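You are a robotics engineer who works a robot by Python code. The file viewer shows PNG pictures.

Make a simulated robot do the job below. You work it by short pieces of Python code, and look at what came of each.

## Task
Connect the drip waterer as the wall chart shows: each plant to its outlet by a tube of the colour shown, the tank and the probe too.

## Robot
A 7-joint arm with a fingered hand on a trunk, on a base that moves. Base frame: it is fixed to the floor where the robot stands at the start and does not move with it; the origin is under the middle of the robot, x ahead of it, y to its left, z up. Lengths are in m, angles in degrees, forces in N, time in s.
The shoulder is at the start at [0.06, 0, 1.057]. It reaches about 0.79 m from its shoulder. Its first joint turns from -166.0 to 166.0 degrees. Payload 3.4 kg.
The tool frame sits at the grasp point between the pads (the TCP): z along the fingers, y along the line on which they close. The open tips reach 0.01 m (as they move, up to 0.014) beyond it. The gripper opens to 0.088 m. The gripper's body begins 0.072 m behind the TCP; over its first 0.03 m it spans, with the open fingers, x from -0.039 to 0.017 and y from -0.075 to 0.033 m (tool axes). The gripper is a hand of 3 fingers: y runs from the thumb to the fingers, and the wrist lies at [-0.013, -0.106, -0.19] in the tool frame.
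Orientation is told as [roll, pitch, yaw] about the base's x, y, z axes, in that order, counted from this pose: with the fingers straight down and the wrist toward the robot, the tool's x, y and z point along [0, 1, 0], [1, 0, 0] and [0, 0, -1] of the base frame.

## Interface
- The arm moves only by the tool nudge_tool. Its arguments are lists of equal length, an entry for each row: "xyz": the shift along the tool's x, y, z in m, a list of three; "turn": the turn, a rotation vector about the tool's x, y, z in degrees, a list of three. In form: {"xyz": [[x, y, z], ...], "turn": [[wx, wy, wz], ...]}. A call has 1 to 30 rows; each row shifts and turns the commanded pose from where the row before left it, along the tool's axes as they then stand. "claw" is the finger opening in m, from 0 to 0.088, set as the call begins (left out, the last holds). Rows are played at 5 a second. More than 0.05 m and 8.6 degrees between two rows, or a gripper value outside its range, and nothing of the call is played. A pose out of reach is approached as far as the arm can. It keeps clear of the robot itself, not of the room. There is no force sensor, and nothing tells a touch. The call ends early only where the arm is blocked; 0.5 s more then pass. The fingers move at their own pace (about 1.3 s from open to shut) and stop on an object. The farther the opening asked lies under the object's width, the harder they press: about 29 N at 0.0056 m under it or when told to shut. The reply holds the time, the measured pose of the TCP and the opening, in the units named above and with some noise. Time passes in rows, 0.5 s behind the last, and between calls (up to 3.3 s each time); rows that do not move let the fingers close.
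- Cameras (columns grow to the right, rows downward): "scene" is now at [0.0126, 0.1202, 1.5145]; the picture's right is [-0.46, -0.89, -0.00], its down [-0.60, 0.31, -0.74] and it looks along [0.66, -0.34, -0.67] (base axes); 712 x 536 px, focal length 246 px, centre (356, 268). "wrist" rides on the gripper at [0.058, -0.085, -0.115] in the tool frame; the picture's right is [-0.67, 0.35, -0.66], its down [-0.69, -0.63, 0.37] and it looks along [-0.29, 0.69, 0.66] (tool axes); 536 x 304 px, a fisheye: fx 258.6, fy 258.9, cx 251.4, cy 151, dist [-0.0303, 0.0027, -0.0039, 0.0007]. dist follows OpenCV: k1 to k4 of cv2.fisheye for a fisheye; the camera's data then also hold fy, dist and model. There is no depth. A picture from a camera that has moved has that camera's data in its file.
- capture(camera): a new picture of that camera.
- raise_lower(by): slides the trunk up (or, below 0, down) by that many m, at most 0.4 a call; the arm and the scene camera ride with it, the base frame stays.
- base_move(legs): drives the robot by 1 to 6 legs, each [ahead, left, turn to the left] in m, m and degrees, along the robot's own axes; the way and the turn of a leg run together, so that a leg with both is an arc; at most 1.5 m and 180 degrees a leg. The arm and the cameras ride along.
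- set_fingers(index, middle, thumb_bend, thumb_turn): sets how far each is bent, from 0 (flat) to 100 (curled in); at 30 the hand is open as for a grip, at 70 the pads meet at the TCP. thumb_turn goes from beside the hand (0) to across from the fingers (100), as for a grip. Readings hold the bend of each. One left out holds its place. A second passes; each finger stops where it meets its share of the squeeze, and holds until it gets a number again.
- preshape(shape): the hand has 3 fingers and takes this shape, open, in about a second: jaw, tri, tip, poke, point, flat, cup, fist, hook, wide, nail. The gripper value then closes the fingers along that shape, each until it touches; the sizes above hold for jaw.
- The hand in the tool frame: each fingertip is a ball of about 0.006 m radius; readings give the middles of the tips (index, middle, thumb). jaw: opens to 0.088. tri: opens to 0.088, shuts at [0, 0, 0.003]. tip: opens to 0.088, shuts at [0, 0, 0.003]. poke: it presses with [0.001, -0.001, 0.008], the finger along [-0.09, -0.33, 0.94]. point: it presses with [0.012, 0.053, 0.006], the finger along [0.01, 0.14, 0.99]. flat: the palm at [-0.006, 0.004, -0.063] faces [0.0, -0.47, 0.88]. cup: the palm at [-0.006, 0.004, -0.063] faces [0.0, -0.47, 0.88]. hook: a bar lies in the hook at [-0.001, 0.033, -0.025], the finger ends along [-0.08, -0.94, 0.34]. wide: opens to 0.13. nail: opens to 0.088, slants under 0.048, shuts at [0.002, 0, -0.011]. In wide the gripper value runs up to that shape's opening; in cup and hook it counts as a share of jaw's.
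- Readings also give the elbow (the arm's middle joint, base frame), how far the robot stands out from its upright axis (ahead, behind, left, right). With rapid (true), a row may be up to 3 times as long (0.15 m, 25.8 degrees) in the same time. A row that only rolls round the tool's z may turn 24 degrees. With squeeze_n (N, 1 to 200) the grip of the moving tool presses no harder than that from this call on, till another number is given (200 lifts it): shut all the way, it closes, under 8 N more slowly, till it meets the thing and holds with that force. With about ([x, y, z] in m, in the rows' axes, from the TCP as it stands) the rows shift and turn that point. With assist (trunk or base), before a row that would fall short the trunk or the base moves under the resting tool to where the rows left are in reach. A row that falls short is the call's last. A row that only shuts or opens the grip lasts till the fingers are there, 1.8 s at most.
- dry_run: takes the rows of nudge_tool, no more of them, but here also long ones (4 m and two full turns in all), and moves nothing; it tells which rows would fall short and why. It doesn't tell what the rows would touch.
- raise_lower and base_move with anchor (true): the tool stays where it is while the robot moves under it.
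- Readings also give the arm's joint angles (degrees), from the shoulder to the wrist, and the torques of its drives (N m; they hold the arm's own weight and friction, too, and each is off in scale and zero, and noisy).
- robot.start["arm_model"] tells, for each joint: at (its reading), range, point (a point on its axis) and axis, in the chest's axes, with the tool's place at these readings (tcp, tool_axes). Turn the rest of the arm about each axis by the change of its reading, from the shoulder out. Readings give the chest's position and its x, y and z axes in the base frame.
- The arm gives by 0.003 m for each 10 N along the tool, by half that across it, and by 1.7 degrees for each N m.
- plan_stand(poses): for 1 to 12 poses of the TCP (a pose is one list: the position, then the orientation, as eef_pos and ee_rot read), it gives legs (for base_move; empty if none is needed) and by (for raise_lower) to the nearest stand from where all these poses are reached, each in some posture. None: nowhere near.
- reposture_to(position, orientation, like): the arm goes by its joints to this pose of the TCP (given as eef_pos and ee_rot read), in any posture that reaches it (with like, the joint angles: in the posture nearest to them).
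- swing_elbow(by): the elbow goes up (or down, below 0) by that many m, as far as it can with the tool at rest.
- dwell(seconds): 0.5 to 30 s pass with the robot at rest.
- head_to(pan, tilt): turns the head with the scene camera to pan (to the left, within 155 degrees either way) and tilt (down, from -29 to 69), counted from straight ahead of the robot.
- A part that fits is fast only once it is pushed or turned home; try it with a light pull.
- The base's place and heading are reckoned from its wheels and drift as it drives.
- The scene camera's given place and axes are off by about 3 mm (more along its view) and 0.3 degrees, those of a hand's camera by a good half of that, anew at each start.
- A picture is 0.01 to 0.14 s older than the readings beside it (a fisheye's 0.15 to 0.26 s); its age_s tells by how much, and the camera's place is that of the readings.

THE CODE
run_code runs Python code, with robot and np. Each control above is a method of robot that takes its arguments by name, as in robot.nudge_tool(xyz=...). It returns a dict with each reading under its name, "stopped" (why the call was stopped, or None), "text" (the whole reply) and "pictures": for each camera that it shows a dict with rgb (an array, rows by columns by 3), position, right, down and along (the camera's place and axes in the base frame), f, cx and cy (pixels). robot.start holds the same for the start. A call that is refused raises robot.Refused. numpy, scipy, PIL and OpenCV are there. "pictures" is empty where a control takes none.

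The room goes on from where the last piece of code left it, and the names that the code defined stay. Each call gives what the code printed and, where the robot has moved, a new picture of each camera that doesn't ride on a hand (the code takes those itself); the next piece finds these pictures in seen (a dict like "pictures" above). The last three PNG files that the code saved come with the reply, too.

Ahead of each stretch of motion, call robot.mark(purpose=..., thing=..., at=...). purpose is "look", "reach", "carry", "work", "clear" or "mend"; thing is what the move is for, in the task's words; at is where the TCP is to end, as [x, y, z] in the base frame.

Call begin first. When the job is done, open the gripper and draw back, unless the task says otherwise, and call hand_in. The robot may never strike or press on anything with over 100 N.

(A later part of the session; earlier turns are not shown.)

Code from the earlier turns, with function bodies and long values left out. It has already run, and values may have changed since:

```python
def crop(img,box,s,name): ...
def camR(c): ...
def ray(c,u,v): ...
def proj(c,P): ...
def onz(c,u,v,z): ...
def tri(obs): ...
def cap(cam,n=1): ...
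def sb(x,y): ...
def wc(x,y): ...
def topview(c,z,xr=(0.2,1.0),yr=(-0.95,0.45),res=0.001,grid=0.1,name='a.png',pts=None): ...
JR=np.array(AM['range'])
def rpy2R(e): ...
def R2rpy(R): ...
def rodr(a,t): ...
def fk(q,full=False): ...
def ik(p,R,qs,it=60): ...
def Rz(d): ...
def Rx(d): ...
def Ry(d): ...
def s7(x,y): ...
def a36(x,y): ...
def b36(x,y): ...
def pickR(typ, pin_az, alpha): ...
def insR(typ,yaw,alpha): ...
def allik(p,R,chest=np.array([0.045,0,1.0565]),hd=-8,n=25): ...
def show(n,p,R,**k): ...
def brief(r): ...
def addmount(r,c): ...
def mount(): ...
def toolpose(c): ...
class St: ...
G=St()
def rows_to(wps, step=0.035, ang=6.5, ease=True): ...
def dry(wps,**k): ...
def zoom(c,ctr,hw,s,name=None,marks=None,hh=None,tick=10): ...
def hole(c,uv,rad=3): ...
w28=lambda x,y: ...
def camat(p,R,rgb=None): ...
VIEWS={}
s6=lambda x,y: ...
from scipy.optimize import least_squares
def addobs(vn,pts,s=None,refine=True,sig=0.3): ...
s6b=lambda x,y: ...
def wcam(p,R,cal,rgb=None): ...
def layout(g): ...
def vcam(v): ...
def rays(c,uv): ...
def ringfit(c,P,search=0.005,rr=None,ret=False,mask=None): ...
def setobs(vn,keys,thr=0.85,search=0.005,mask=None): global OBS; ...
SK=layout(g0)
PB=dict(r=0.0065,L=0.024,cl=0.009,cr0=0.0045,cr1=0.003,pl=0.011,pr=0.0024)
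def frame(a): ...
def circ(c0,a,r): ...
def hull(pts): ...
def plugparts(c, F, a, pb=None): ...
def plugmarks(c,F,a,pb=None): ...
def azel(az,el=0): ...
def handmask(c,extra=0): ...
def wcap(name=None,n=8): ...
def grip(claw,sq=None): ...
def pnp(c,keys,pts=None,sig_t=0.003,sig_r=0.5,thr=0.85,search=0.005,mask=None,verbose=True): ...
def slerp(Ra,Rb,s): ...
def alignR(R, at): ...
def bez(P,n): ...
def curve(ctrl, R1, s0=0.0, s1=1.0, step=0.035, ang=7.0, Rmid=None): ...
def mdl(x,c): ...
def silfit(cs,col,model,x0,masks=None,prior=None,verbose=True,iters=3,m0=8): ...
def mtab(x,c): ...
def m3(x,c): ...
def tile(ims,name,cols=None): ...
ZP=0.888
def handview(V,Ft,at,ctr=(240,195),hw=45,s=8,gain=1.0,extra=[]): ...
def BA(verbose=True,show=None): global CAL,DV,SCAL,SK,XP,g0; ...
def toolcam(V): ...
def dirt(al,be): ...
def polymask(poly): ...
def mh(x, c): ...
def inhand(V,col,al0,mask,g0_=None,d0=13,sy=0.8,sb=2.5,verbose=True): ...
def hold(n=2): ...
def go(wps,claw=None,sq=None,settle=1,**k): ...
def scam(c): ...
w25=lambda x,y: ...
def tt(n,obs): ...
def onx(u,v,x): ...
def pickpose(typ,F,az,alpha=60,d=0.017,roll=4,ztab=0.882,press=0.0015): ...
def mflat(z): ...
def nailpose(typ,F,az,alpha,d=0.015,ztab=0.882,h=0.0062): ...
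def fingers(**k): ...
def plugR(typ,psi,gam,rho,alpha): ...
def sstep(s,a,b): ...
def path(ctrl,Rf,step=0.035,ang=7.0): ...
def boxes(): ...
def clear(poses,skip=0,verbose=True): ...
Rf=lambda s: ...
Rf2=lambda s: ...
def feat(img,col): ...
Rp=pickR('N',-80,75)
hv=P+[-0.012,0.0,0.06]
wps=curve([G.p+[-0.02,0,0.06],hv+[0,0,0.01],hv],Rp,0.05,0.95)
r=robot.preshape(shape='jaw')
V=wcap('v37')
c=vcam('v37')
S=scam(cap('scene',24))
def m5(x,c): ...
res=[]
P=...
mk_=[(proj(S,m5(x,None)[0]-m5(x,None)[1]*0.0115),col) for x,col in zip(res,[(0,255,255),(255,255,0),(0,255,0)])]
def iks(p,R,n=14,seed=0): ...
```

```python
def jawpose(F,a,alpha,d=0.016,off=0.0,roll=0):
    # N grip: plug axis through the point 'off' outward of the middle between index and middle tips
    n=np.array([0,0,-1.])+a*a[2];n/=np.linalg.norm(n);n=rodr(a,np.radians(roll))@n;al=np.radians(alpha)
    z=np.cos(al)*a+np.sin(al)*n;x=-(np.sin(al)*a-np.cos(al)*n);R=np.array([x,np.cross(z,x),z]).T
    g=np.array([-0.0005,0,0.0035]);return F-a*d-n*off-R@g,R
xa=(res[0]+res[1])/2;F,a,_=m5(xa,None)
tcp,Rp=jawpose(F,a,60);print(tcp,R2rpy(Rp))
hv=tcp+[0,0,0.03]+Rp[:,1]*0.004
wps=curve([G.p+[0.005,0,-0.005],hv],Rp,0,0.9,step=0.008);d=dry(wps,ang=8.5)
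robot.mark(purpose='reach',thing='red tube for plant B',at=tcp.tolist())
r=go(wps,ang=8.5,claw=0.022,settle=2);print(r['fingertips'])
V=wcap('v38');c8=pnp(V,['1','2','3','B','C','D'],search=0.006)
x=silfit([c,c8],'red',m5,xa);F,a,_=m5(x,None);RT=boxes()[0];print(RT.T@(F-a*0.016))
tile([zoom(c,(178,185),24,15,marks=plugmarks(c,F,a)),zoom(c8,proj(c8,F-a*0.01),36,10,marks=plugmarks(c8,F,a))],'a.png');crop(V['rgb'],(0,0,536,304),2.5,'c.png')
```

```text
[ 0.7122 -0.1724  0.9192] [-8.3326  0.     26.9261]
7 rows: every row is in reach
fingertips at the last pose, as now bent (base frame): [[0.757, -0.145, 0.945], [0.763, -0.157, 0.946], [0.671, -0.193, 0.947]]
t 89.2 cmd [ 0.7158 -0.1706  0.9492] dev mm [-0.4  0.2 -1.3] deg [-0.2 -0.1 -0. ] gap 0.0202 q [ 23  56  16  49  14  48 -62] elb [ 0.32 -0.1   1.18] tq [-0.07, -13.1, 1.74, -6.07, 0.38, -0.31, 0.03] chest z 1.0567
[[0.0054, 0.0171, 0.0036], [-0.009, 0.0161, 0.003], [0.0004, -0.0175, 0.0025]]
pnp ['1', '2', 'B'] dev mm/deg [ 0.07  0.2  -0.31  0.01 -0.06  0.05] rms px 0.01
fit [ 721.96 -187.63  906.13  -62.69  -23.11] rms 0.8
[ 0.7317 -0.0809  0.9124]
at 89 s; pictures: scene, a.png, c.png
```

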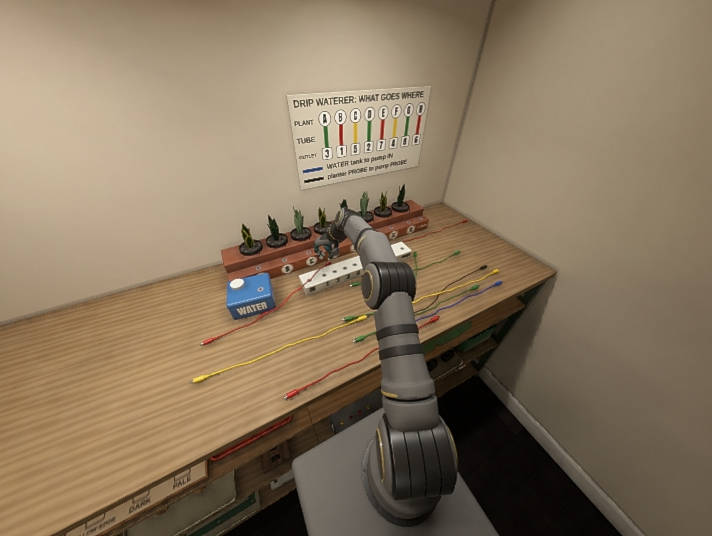

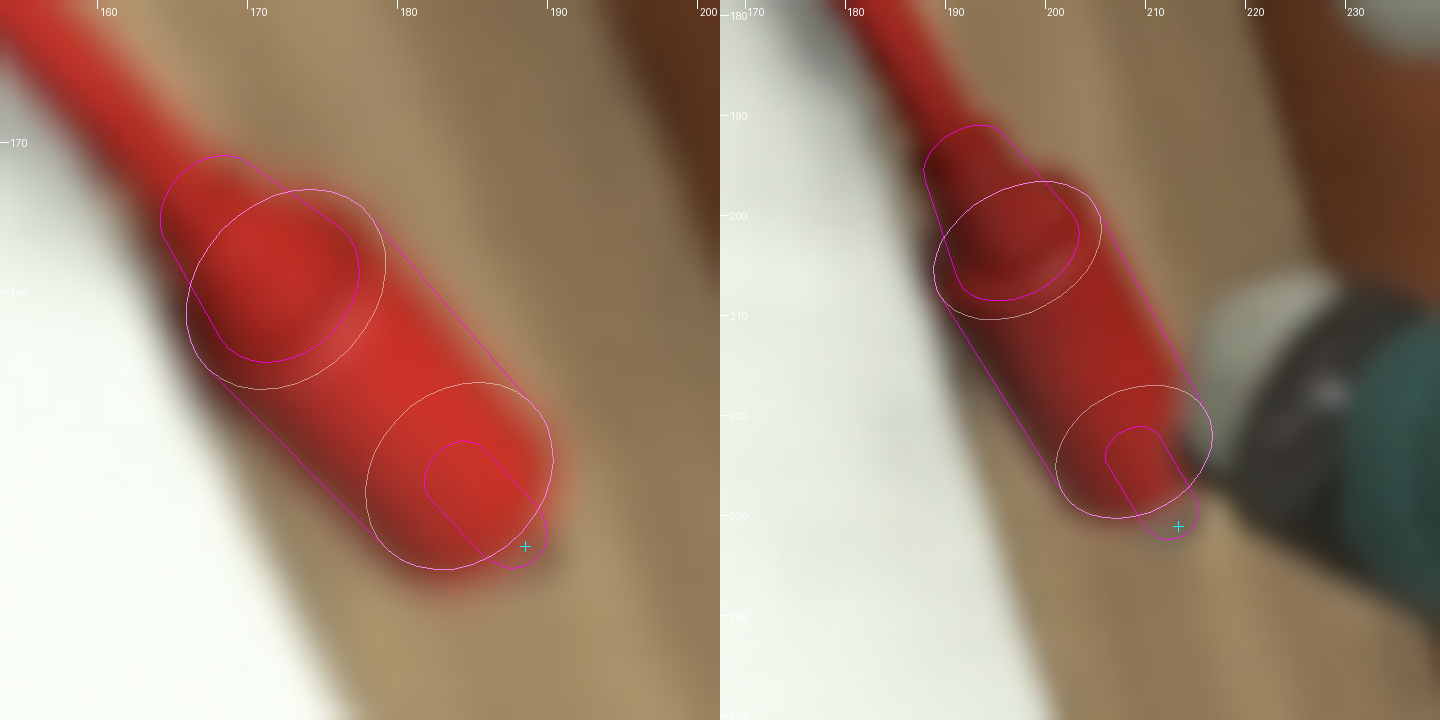

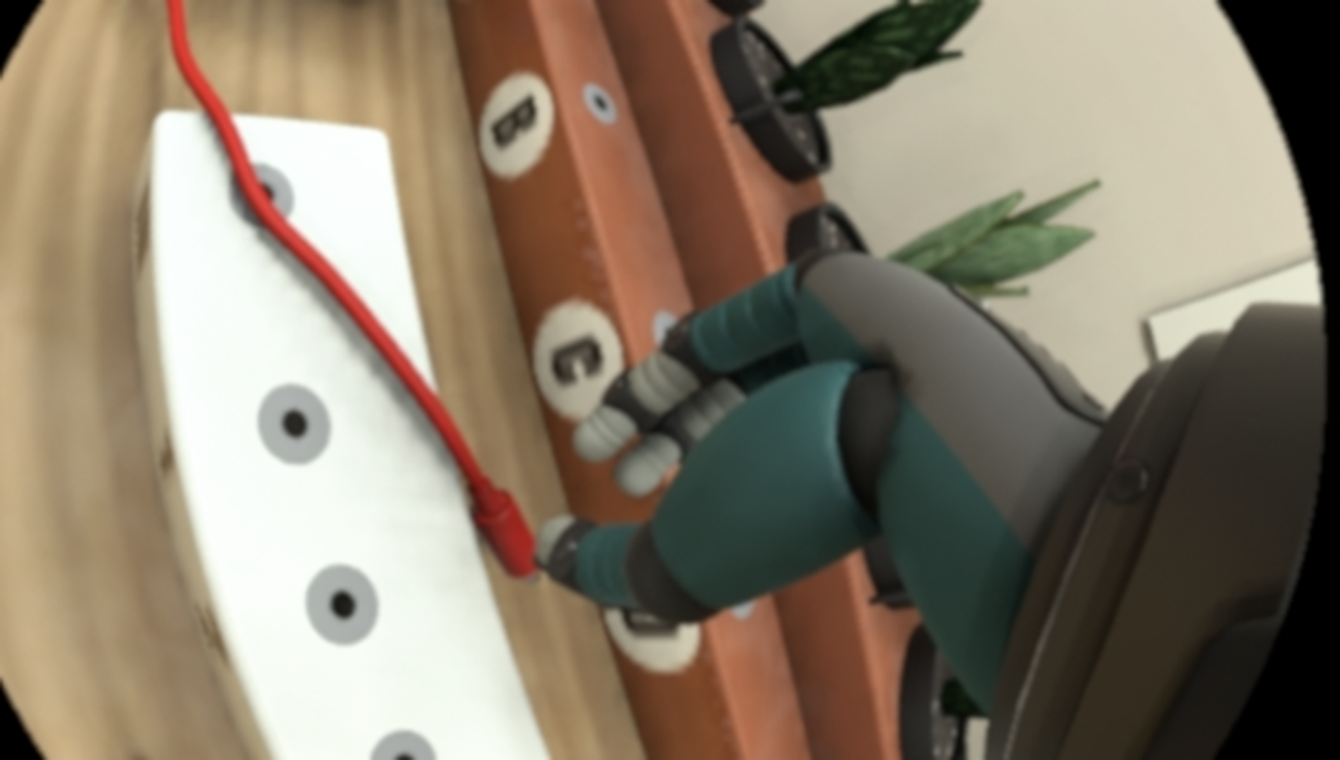

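```python
print([RT.T@onz(c8,*w25(*p),0.9205) for p in((412,270),(480,550))])
tcp,Rp=jawpose(F,a,60,d=0.016,off=0.0);yv=Rp[:,1];tcp-=c8['tp']-G.p
r=go([(tcp+yv*0.0045+[0,0,0.014],Rp,0.012),(tcp+yv*0.0055+[0,0,0.005],Rp,0.005),(tcp+yv*0.0095,Rp,0.004)],settle=2);print(r['fingertips'])
V=wcap('v39');c9=pnp(V,['1','2','3','B','C','D'],search=0.006)
Ft,at=Rp.T@(F-c9['tp']),Rp.T@a
tile([handview(V,Ft,at,gain=1.3,s=10)],'a.png')
```

```text
[array([ 0.7166, -0.01  ,  0.9205]), array([ 0.7162, -0.0839,  0.9205])]
t 91.5 cmd [ 0.7232 -0.1696  0.9161] dev mm [-3.4  0.2 13.3] deg [-0.7  0.2 -0.6] gap 0.0229 q [ 21  61  15  43  14  49 -61] elb [ 0.33 -0.1   1.15] tq [-1.3, 0.86, -0.44, 4.74, -1.01, 0.24, -0.04] chest z 1.0574
[[0.0054, 0.0171, 0.0036], [-0.009, 0.0161, 0.003], [-0.0007, -0.0203, 0.0029]]
pnp ['1', '2'] dev mm/deg [-2.22  0.52 13.66  0.12  0.08 -0.25] rms px 0.03
at 91 s; pictures: scene, a.png
```

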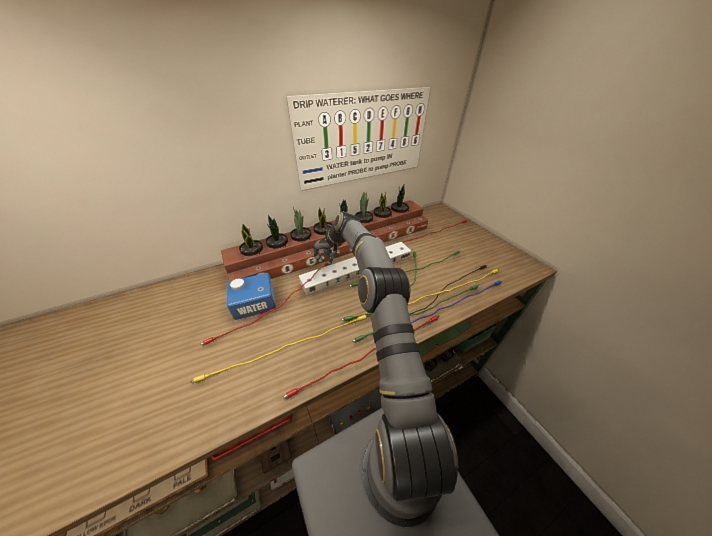

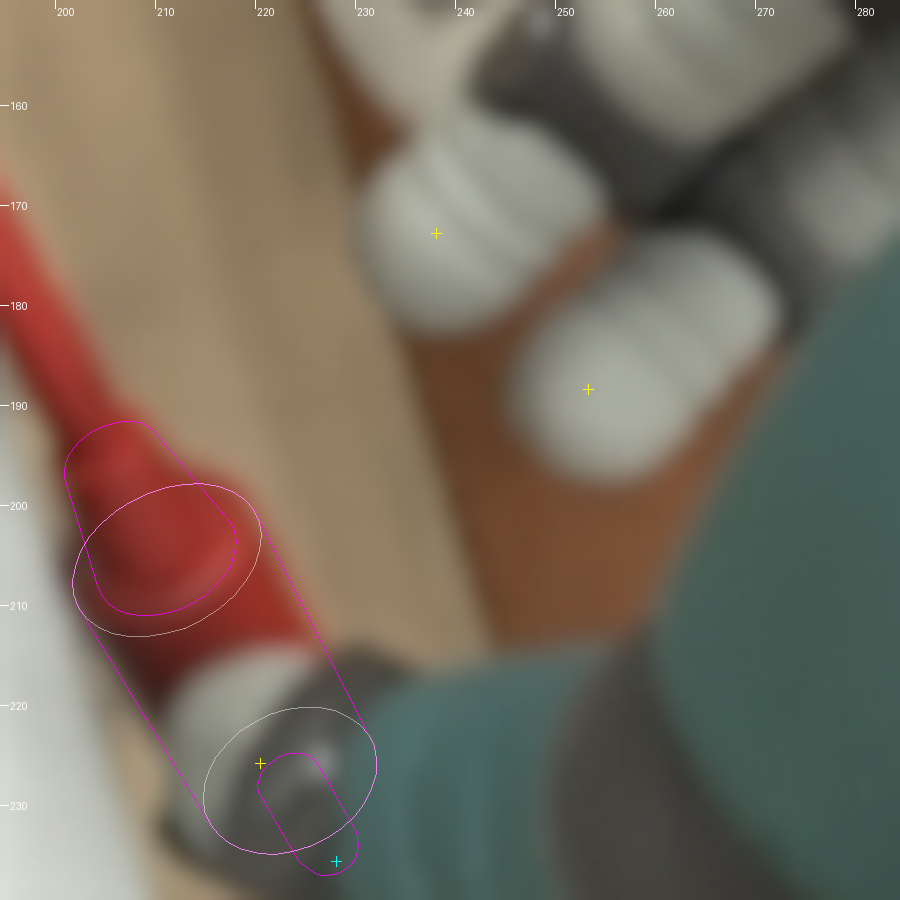

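```python
robot.mark(purpose='mend',thing='red tube for plant B',at=(tcp+yv*0.01).tolist())
def thumbat(u,v,z,R=None,y=-0.0165):
    R=G.R if R is None else R;return RT@np.array([u,v,z])-R@np.array([0,y,0.0027])
print(RT.T@F,RT.T@(F-a*0.016))
r=go([(G.p+[-0.002,0,0.019],None,0.01),(thumbat(0.7305,-0.110,0.930),None,0.015),(thumbat(0.7305,-0.110,0.9115),None,0.007)],claw=0.019,settle=1)
V=wcap('v40');c9=pnp(V,['1','2','3','B','C','D'],search=0.006);im1=handview(V,Rp.T@(F-c9['tp']),at,gain=1.3)
if abs(r['eef_pos'][2]-G.p[2])<0.004:
    r=go([(thumbat(0.7305,-0.088,0.912),None,0.006)],settle=2)
V=wcap('v41');c9=pnp(V,['1','2','3','B','C','D'],search=0.006);print(r['fingertips'])
g_=np.array([-0.0005,0,0.0035]);Ft=g_+at*0.016
tile([im1,handview(V,Ft,at,gain=1.3)],'a.png')
```

```text
[ 0.7401 -0.093   0.9061] [ 0.7317 -0.0809  0.9124]
t 93.4 cmd [ 0.7247 -0.1954  0.9142] dev mm [ 0.8  0.2 -1.1] deg [-0.1 -0.2 -0. ] gap 0.0174 q [ 23  68  16  33  14  53 -64] elb [ 0.34 -0.11  1.13] tq [0.24, -13.67, 1.71, -5.72, 0.48, -0.28, 0.0] chest z 1.0573
pnp ['1', '2', 'C'] dev mm/deg [ 0.37  0.28  2.7  -0.01 -0.19 -0.02] rms px 0.02
t 94.7 cmd [ 0.7276 -0.1736  0.9147] dev mm [-0.8 -1.8 -1.3] deg [-0.1 -0.2 -0.1] gap 0.0174 q [ 22  64  16  40  14  49 -62] elb [ 0.34 -0.1   1.14] tq [-0.43, -14.37, 1.63, -5.77, 0.43, -0.27, 0.06] chest z 1.0573
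pnp ['1', '2', 'B'] dev mm/deg [-0.33 -2.14 -1.2  -0.05 -0.09 -0.08] rms px 0.02
[[0.0056, 0.015, 0.0042], [-0.0091, 0.0143, 0.0033], [0.0001, -0.0155, 0.0029]]
at 95 s; pictures: scene, a.png
```

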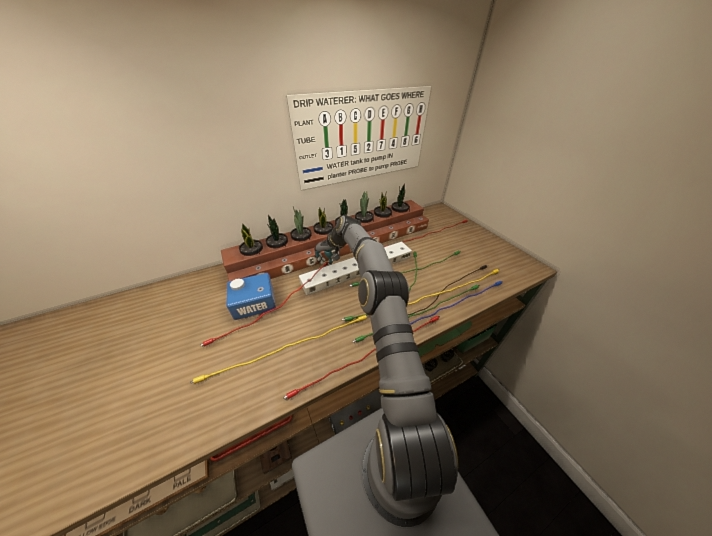

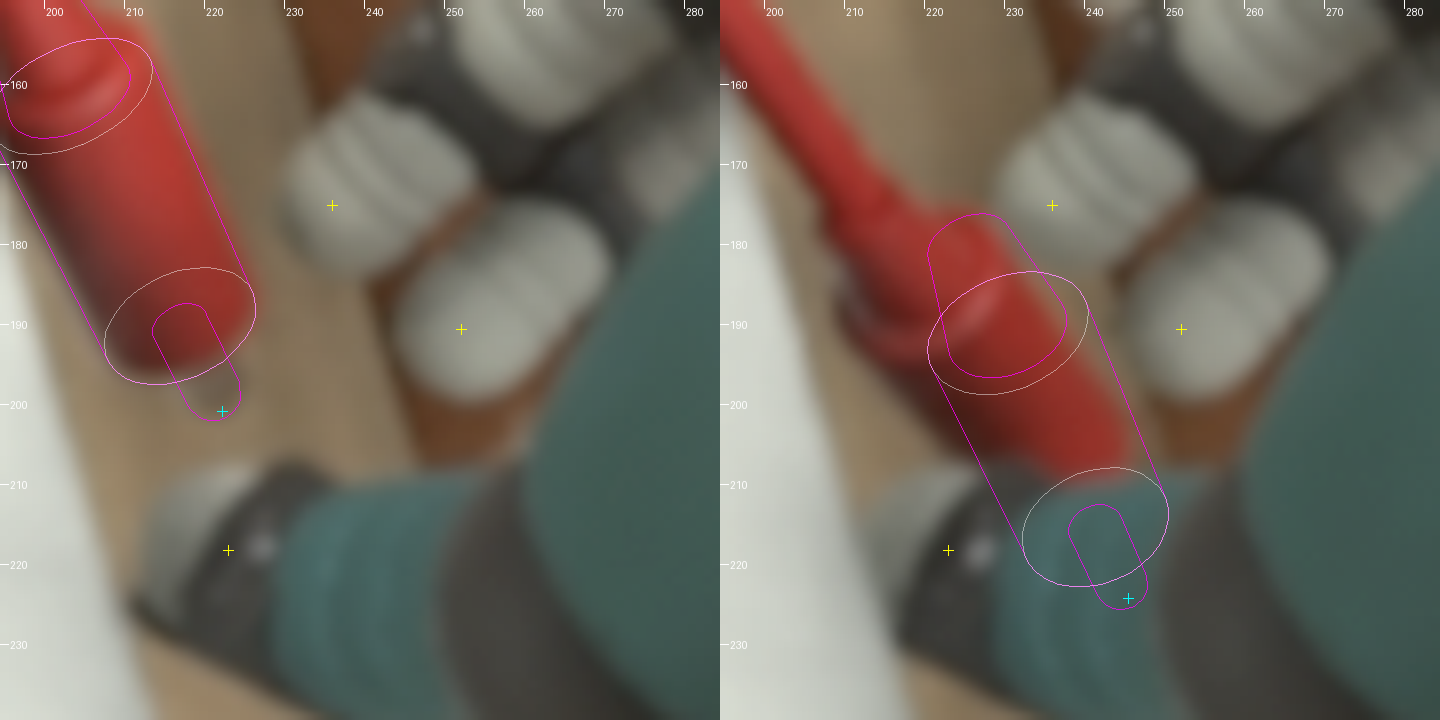

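```python
mkJ=polymask([(205,215),(215,206),(229,205),(236,208),(300,205),(300,260),(200,260)])|polymask([(180,140),(235,150),(222,174),(208,184)])
tc=toolcam(V);th=np.array(r['fingertips'][2])
def pr(x):
    F_,a_,_=m5t(x,None);w=th-F_;dd=np.linalg.norm(w-(w@a_)*a_);return np.r_[(dd*1e3-11.8)/0.3,(x[3]+58)/4]
def m5t(x,c): return x[:3]*1e-3,dirt(x[3],x[4]),PB
for b0 in(5,15):
    x=silfit([tc],'red',m5t,[-8,-1,12,-60,b0],[mkJ],pr);F_,a_,_=m5t(x,None);print(F_-a_*0.016,G.R@a_,RT.T@(c9['tp']+c9['tR']@(F_-a_*0.016)))
S=scam(cap('scene',16))
tile([handview(V,F_,a_,gain=1.3,ctr=(230,195)),zoom(S,(328,260),12,30,marks=plugmarks(S,c9['tp']+c9['tR']@F_,c9['tR']@a_),tick=5)],'a.png')
```

```text
fit [-10.58   5.45  14.86 -68.5    4.74] rms 1.28
[0.0043 0.0041 0.009 ] [ 0.5158 -0.819  -0.2514] [ 0.7454 -0.0756  0.904 ]
fit [-10.52   5.38  14.77 -68.43   4.8 ] rms 1.27
[0.0043 0.004  0.0089] [ 0.5166 -0.8181 -0.2525] [ 0.7453 -0.0756  0.9041]
at 95 s; pictures: a.png
```

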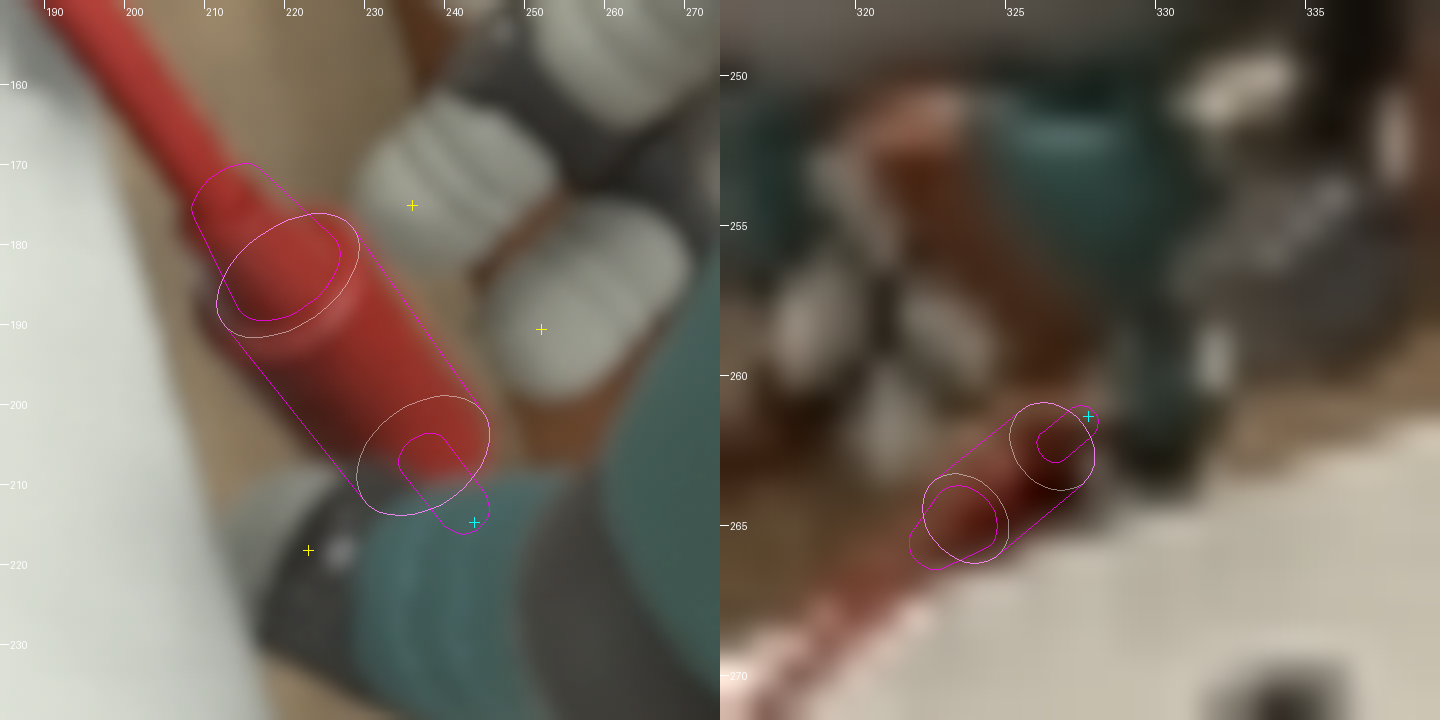

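```python
def silfit(cs,col,model,x0,masks=None,prior=None,verbose=True,iters=3,m0=8):
    from scipy.special import erf
    x=np.array(x0,float)
    for it in range(iters):
        data=[]
        for i,c in enumerate(cs):
            F,a,pb=model(x,c);b,co,pin=plugparts(c,F,a,pb);e=np.vstack([b[0],co[0]]);m=m0 if it==0 else 4
            u0,v0=np.maximum(np.floor(e.min(0)).astype(int)-m,0);u1,v1=np.minimum(np.ceil(e.max(0)).astype(int)+m,[c['rgb'].shape[1]-1,c['rgb'].shape[0]-1])
            uu,vv=np.meshgrid(np.arange(u0,u1+1),np.arange(v0,v1+1));U=np.stack([uu.ravel(),vv.ravel(),np.ones(uu.size)],1)
            ok=(U@b[1].T).max(1)<m
            if (c['position']-F)@a>0 : ok&=(U@pin[1].T).max(1)>1.5
            if masks and masks[i] is not None: ok&=~masks[i][vv.ravel(),uu.ravel()]
            data.append((U[ok],feat(c['rgb'],col)[vv.ravel(),uu.ravel()][ok]))
        def f(x):
            res=[]
            for c,(U,y) in zip(cs,data):
                F,a,pb=model(x,c);b,co,_=plugparts(c,F,a,pb);sd=np.minimum((U@b[1].T).max(1),(U@co[1].T).max(1))
                m_=0.5-0.5*erf(sd/((2.5 if it==0 else 1.2)*1.414));A=np.stack([m_,1-m_],1);k=np.linalg.lstsq(A,y,rcond=None)[0]
                if k[0]<k[1]:k=np.array([y.mean()]*2)
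                e=(A@k-y)/(np.percentile(y,90)-np.percentile(y,10))/0.15
                res.append(np.sign(e)*np.sqrt(2*(np.sqrt(1+e*e)-1))/3)
            if prior is not None:res.append(prior(x))
            return np.concatenate(res)
        s=least_squares(f,x,x_scale=1.0,jac='3-point',max_nfev=25);x=s.x
    if verbose:print('fit',x.round(2),'rms',(3*np.sqrt(np.mean(s.fun**2))).round(2))
    return x
x=silfit([tc],'red',m5t,[-4,-2,8,-60,10],[mkJ],pr);F_,a_,_=m5t(x,None);print(F_-a_*0.016,G.R@a_,RT.T@(c9['tp']+c9['tR']@(F_-a_*0.016)))
tile([handview(V,F_,a_,gain=1.3,ctr=(230,195)),zoom(S,(328,260),12,30,marks=plugmarks(S,c9['tp']+c9['tR']@F_,c9['tR']@a_),tick=5)],'a.png')
```

```text
fit [ -4.98  -2.39   4.49 -60.51   9.91] rms 0.8
[ 0.0087 -0.0051 -0.0033] [ 0.5701 -0.7292 -0.3786] [ 0.7344 -0.076   0.9157]
at 95 s; pictures: a.png
```

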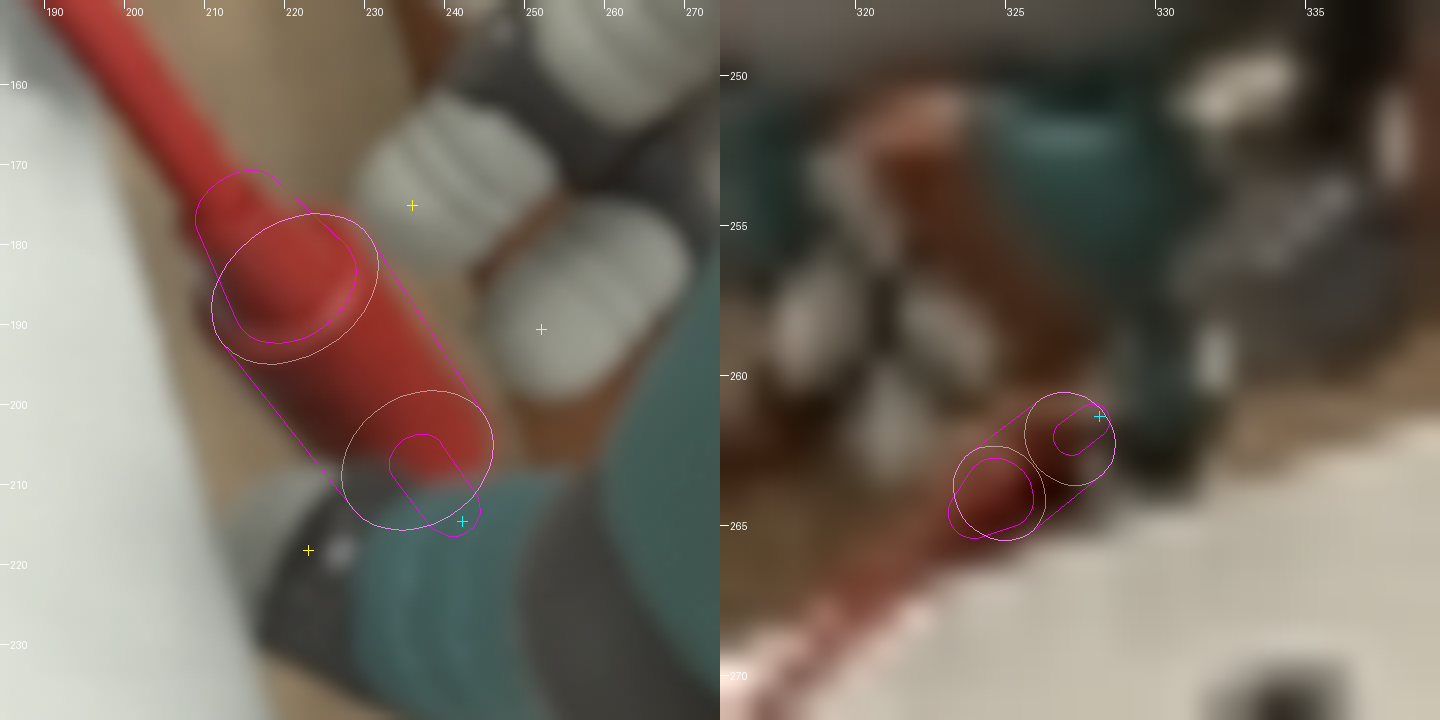

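```python
Rn=Rz(6)@G.R
r=go([(thumbat(0.7275,-0.0775,0.9155,Rn),Rn,0.005)],settle=2)
V=wcap('v42');c9=pnp(V,['1','2','3','B','C','D'],search=0.006);print(r['fingertips'])
tc=toolcam(V);th=np.array(r['fingertips'][2])
x=silfit([tc],'red',m5t,[-12,-2,9,-60,5],[mkJ],pr);F_,a_,_=m5t(x,None);print(F_-a_*0.016)
tile([handview(V,F_,a_,gain=1.3,ctr=(230,195)),handview(V,Ft,at,gain=1.3,ctr=(230,195))],'a.png')
```

```text
t 95.8 cmd [ 0.725  -0.1613  0.9182] dev mm [-0.8 -1.  -1. ] deg [-0.3 -0.1 -0.1] gap 0.0174 q [ 22  64  18  39  14  53 -68] elb [ 0.34 -0.1   1.14] tq [-0.17, -13.36, 2.21, -6.07, 0.5, -0.09, 0.04] chest z 1.0573
pnp ['1', '2', 'B', 'D'] dev mm/deg [-0.21 -0.83 -1.15 -0.23 -0.18 -0.26] rms px 0.07
[[0.0056, 0.015, 0.0042], [-0.0091, 0.0143, 0.0033], [0.0001, -0.0155, 0.0029]]
fit [-15.12  -3.26  16.4  -57.32   2.3 ] rms 0.69
[-0.0017 -0.0039  0.0078]
at 96 s; pictures: scene, a.png
```

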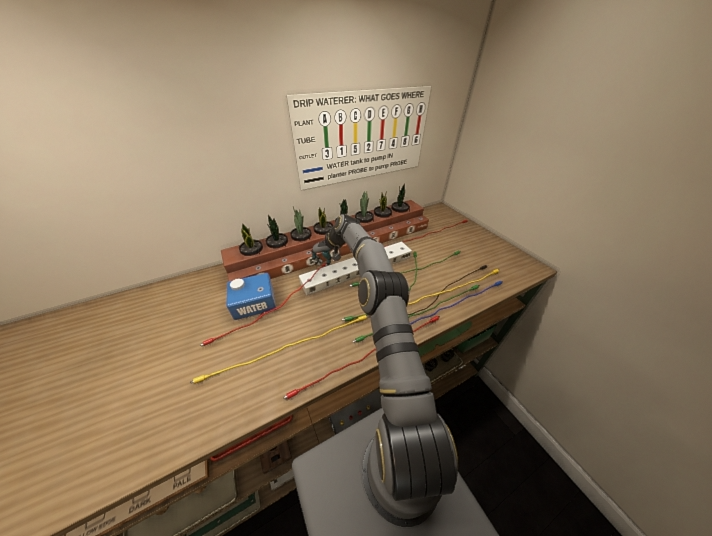

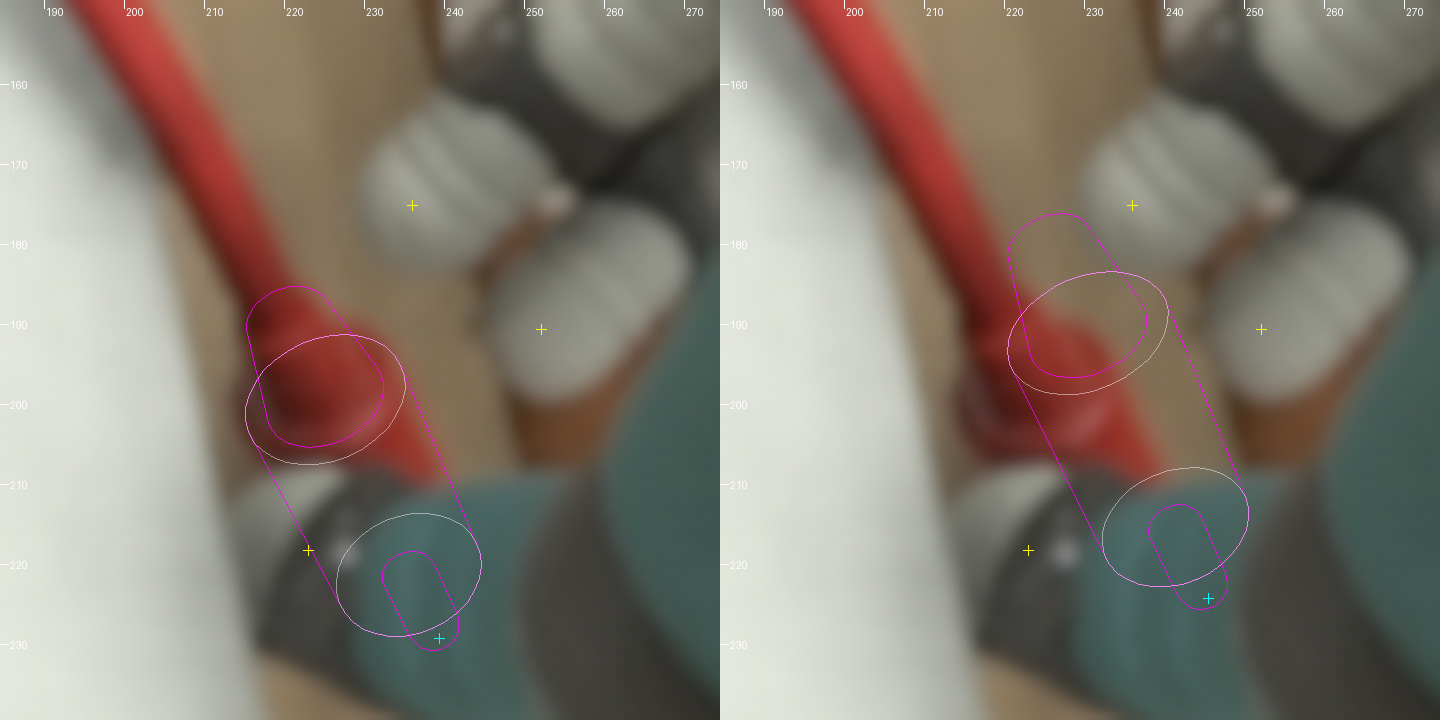

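```python
r=go([(G.p+G.R@np.array([-0.0012,0.0012,0.0046]),None,0.005)],settle=1)
Va=wcap('v43')
r=grip(0.0,10);r=go([(G.p,None)],settle=0);print(r['fingertips'],r['bend'])
V=wcap('v44')
tile([handview(Va,Ft,at,gain=1.3,ctr=(235,195)),handview(V,Ft,at,gain=1.3,ctr=(235,195))],'a.png')
```

```text
t 96.6 cmd [ 0.727  -0.1621  0.9138] dev mm [ 0.5  0.5 -1.8] deg [-0.3 -0.1 -0.1] gap 0.0174 q [ 22  66  18  37  14  53 -68] elb [ 0.34 -0.1   1.13] tq [-0.33, -13.52, 1.78, -6.33, 0.47, -0.24, 0.03] chest z 1.0573
t 98.2 gap 0.0045 tips [[0.0065, 0.0078, 0.0037], [-0.0103, 0.0041, 0.0015], [-0.0011, -0.0098, 0.0019]] bend [67.0, 71.0, 67.0, 100.0] dev [ 0.6  0.4 -1.9] tq [0.12, -14.09, 1.67, -6.03, 0.44, -0.24, 0.04]
t 99.1 cmd [ 0.727  -0.1621  0.9138] dev mm [ 0.6  0.2 -1.7] deg [-0.3 -0.1 -0.1] gap 0.0 q [ 22  66  18  37  14  53 -68] elb [ 0.34 -0.1   1.13] tq [-0.26, -13.51, 1.83, -5.71, 0.44, -0.11, 0.05] chest z 1.0573
[[0.0047, 0.0025, 0.0034], [-0.0089, 0.0036, 0.0021], [-0.0009, -0.0034, 0.0008]] [71.0, 71.0, 72.0, 100.0]
at 99 s; pictures: scene, a.png
```

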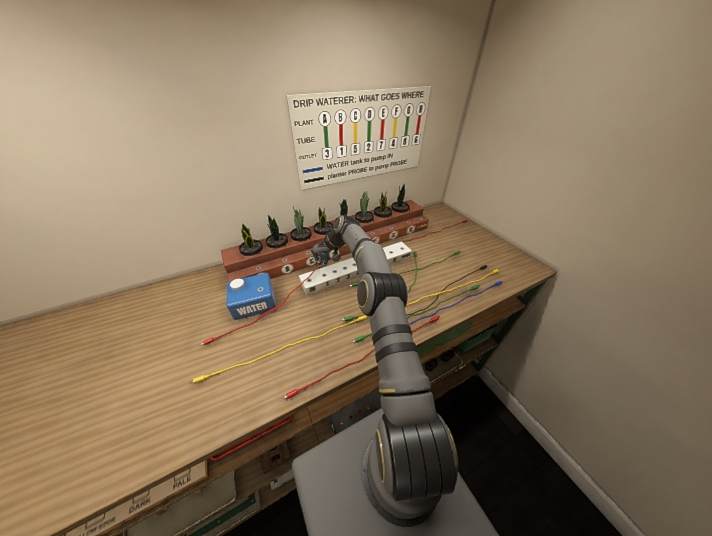

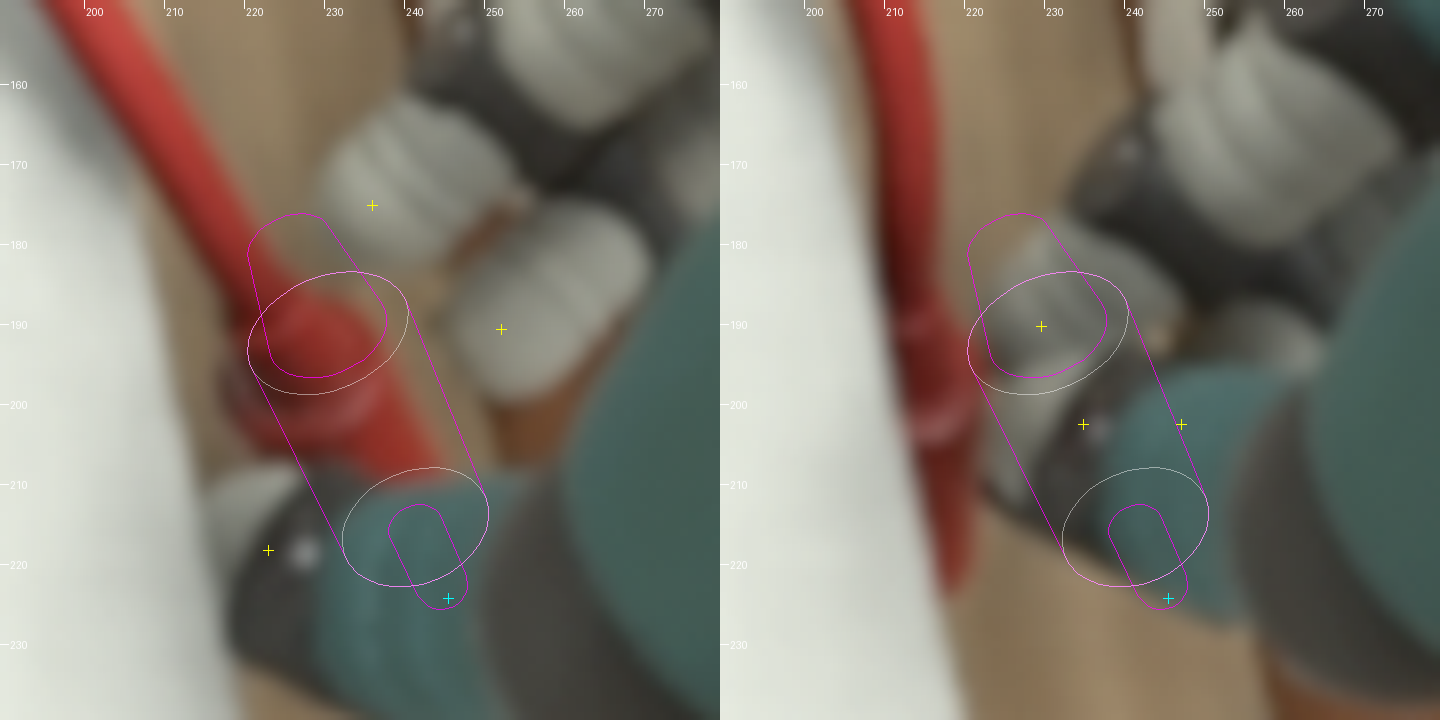

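```python
S=scam(cap('scene',12))
def scene_plug(S,col,F0,az0,z=None,show=True):
    z=z or ZP;mdl=mflat(z);x=silfit([S],col,mdl,[F0[0]*1e3,F0[1]*1e3,az0],m0=4,prior=lambda x:np.r_[(x[2]-az0)/6]);F,a,_=mdl(x,None);return F,x[2]
Fy,azy=scene_plug(S,'yellow',[0.545,0.318],78);print(Fy,azy)
zoom(S,proj(S,Fy),16,20,'b.png',marks=plugmarks(S,Fy,azel(azy)),tick=5)
tcp,Rp=nailpose('P',Fy,azy,60,d=0.013);hv=tcp-Rp[:,2]*0.026
robot.mark(purpose='clear',thing='red tube for plant B',at=(G.p+[-0.02,0,0.07]).tolist())
r=go([(G.p+[0,0,0.03],None,0.015),(G.p+[-0.02,0.01,0.075],None)],settle=0)
robot.mark(purpose='reach',thing='yellow tube for plant C',at=tcp.tolist())
r=robot.preshape(shape='nail');G.r=r
wps=curve([G.p+[-0.12,0.1,0.04],hv+[-0.01,-0.08,0.10],hv],Rp,0,0.85)
clear(wps);d=dry(wps,ang=8.5)
r=go(wps,ang=8.5,claw=0.026,settle=2);V=wcap('v45');crop(V['rgb'],(0,0,536,304),2.5,'c.png')
```

```text
fit [544.82 310.58  78.31] rms 0.83
[0.5448 0.3106 0.888 ] 78.30865157666334
t 100.6 cmd [ 0.707  -0.1521  0.9888] dev mm [-1.3 -0.5 -2.1] deg [-0.3 -0.1 -0.1] gap 0.0 q [ 23  53  18  46  14  56 -64] elb [ 0.32 -0.1   1.19] tq [-0.13, -13.08, 1.71, -6.48, 0.45, -0.17, 0.08] chest z 1.0573
clearance mm (row, ball): {'table': (19, 15, 3)}
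16 rows: every row is in reach
fingertips at the last pose, as now bent (base frame): [[0.589, 0.281, 0.897], [0.534, 0.265, 0.929], [0.497, 0.3, 0.897]]
t 106.2 cmd [0.5414 0.2891 0.9005] dev mm [ 1.   2.1 -1.6] deg [-0.1  0.1 -0.3] gap 0.027 q [-50  25 -10 117  38  -9  17] elb [0.22 0.1  1.28] tq [0.47, -9.38, -0.23, -4.59, -0.14, -0.33, 0.03] chest z 1.0572
at 106 s; pictures: scene, b.png, c.png
```

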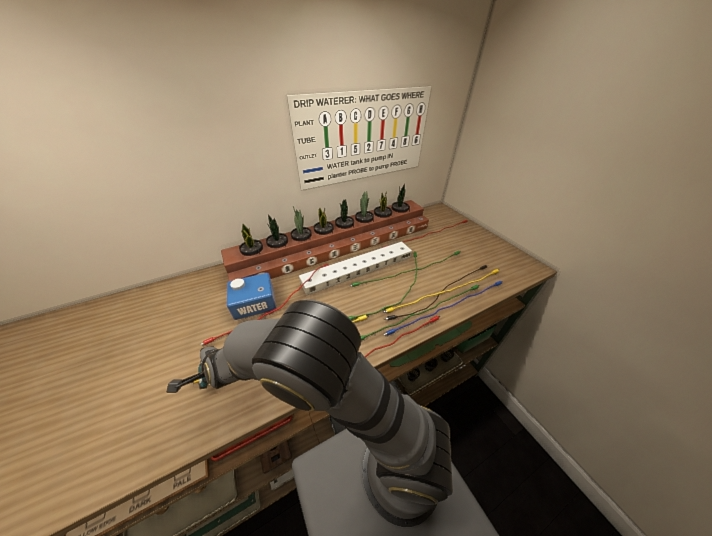

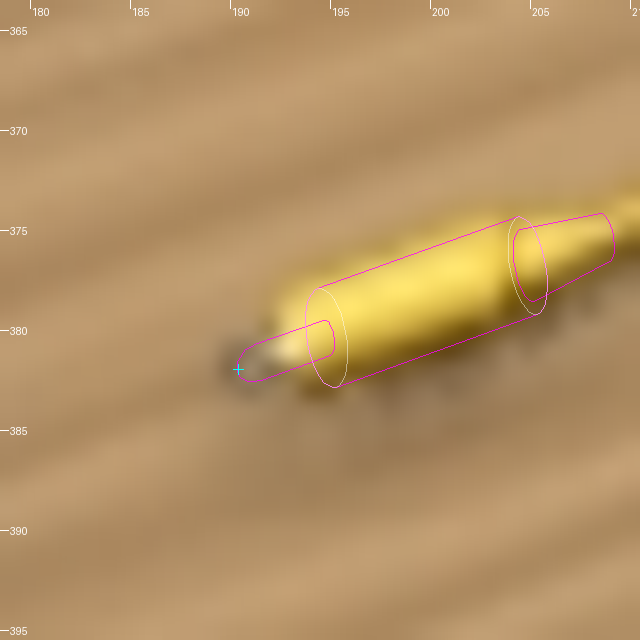

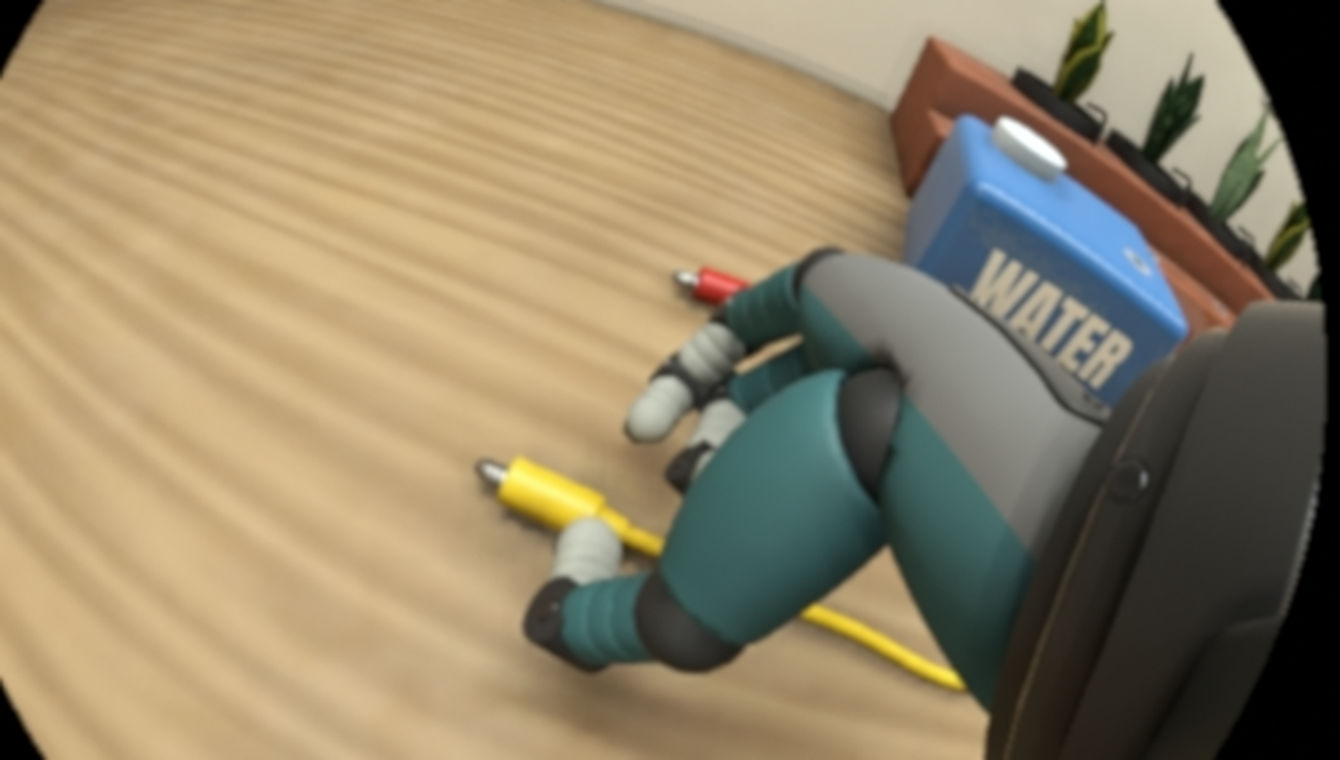

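```python
MK_OPEN=polymask([(219,222),(223,210),(232,205),(243,206),(250,214),(251,228),(262,226),(270,200),(264,186),(247,178),(247,166),(258,150),(290,120),(330,95),(536,95),(536,304),(205,304),(205,240)])
def table_plug(V,col,F0,az0,z=None,mask=None):
    mdl=mflat(z or ZP);mk=MK_OPEN if mask is None else mask
    x=silfit([V],col,mdl,[F0[0]*1e3,F0[1]*1e3,az0],[mk],m0=10,prior=lambda x:np.r_[(x[2]-az0)/10]);F,a,_=mdl(x,None)
    return F,x[2],zoom(V,proj(V,F-a*0.01),36,8,marks=plugmarks(V,F,a))
def pick(typ,F,az,alpha,thing,d=0.013,h=0.0055,ztab=0.882,sq=8,lift=0.02):
    tcp,Rp=nailpose(typ,F,az,alpha,d=d,ztab=ztab,h=h)
    robot.mark(purpose='reach',thing=thing,at=tcp.tolist())
    r=go([(tcp+[0,0,0.007],Rp,0.012),(tcp,Rp,0.004)],settle=0)
    r=grip(0.0,sq)
    return r
F,az,im0=table_plug(V,'yellow',Fy,azy)
r=pick('P',F,az,60,'yellow tube for plant C')
robot.mark(purpose='carry',thing='yellow tube to plant C',at=(SK['C']+[0,0,0.03]).tolist())
r=go([(G.p,None),(G.p+[0,0,0.024],None,0.008)]);V=wcap('v46');print(r['fingertips'])
MK_P=polymask([(224,206),(230,194),(242,190),(251,194),(255,204),(255,218),(263,218),(270,195),(262,186),(246,184),(242,172),(250,155),(300,120),(330,260),(200,260)])
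def inhand(V,col,al0,mask,d0=13,sb=6,verbose=True,b0=0):
    t=np.array(V['r']['fingertips']);mid=(np.array([0.0022,(t[0][1]+t[2][1])/2*0.5-0.0005,-0.011]))*1e3
    def pr(x):
        p=dirt(x[3],x[4]);n=np.cross([0,1,0],p);n/=np.linalg.norm(n);n*=np.sign(n[2]);w=x[:3]-mid
        return np.r_[w[1]/0.7,w@p/0.1,(x[4]-b0)/sb,(x[3]-al0)/25,(w@n-1.3)/1.0,(x[5]-d0)/4]
    x=silfit([toolcam(V)],col,mh,[*mid,al0,b0,d0],[mask],pr,verbose,m0=7);F,a,_=mh(x,None)
    if verbose:print('mid',mid.round(1),'pin tip',((F+a*PB['pl'])*1e3).round(1))
    return F,a,x
Ft,at,xh=inhand(V,'yellow',65,MK_P)
tile([im0,handview(V,Ft,at,ctr=(240,190),hw=36)],'a.png')
```

```text
fit [546.26 309.84  81.49] rms 1.06
t 107.5 cmd [0.546  0.3011 0.8773] dev mm [ 2.6 -0.1 -0.8] deg [-0.2  0.  -0.2] gap 0.027 q [-42  30  -1 114  30 -11  20] elb [0.25 0.1  1.27] tq [0.52, -8.09, 0.27, -3.71, -0.18, -0.31, 0.01] chest z 1.0573
t 108.4 gap 0.0151 tips [[0.0032, 0.0107, -0.0115], [-0.0067, -0.0026, -0.0391], [0.002, -0.0142, -0.0121]] bend [73.0, 93.0, 50.0, 100.0] dev [ 2.1 -0.4 -1.3] tq [0.33, -8.35, -0.22, -4.22, -0.06, -0.33, -0.01]
t 109.8 cmd [0.546  0.3011 0.9013] dev mm [ 0.3  1.  -1.2] deg [-0.3 -0.1 -0.3] gap 0.0084 q [-47  26  -6 114  34  -7  18] elb [0.23 0.1  1.28] tq [-0.51, -9.75, -0.2, -5.33, 0.08, -0.37, 0.02] chest z 1.0572
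[[0.0037, 0.0096, -0.0099], [-0.007, -0.0024, -0.0462], [0.0024, -0.0125, -0.0124]]
fit [  2.17  -1.46 -11.03  74.11  -8.07  13.41] rms 1.07
mid [  2.2  -1.2 -11. ] pin tip [24.5 -4.7 -4.7]
at 110 s; pictures: scene, a.png
```

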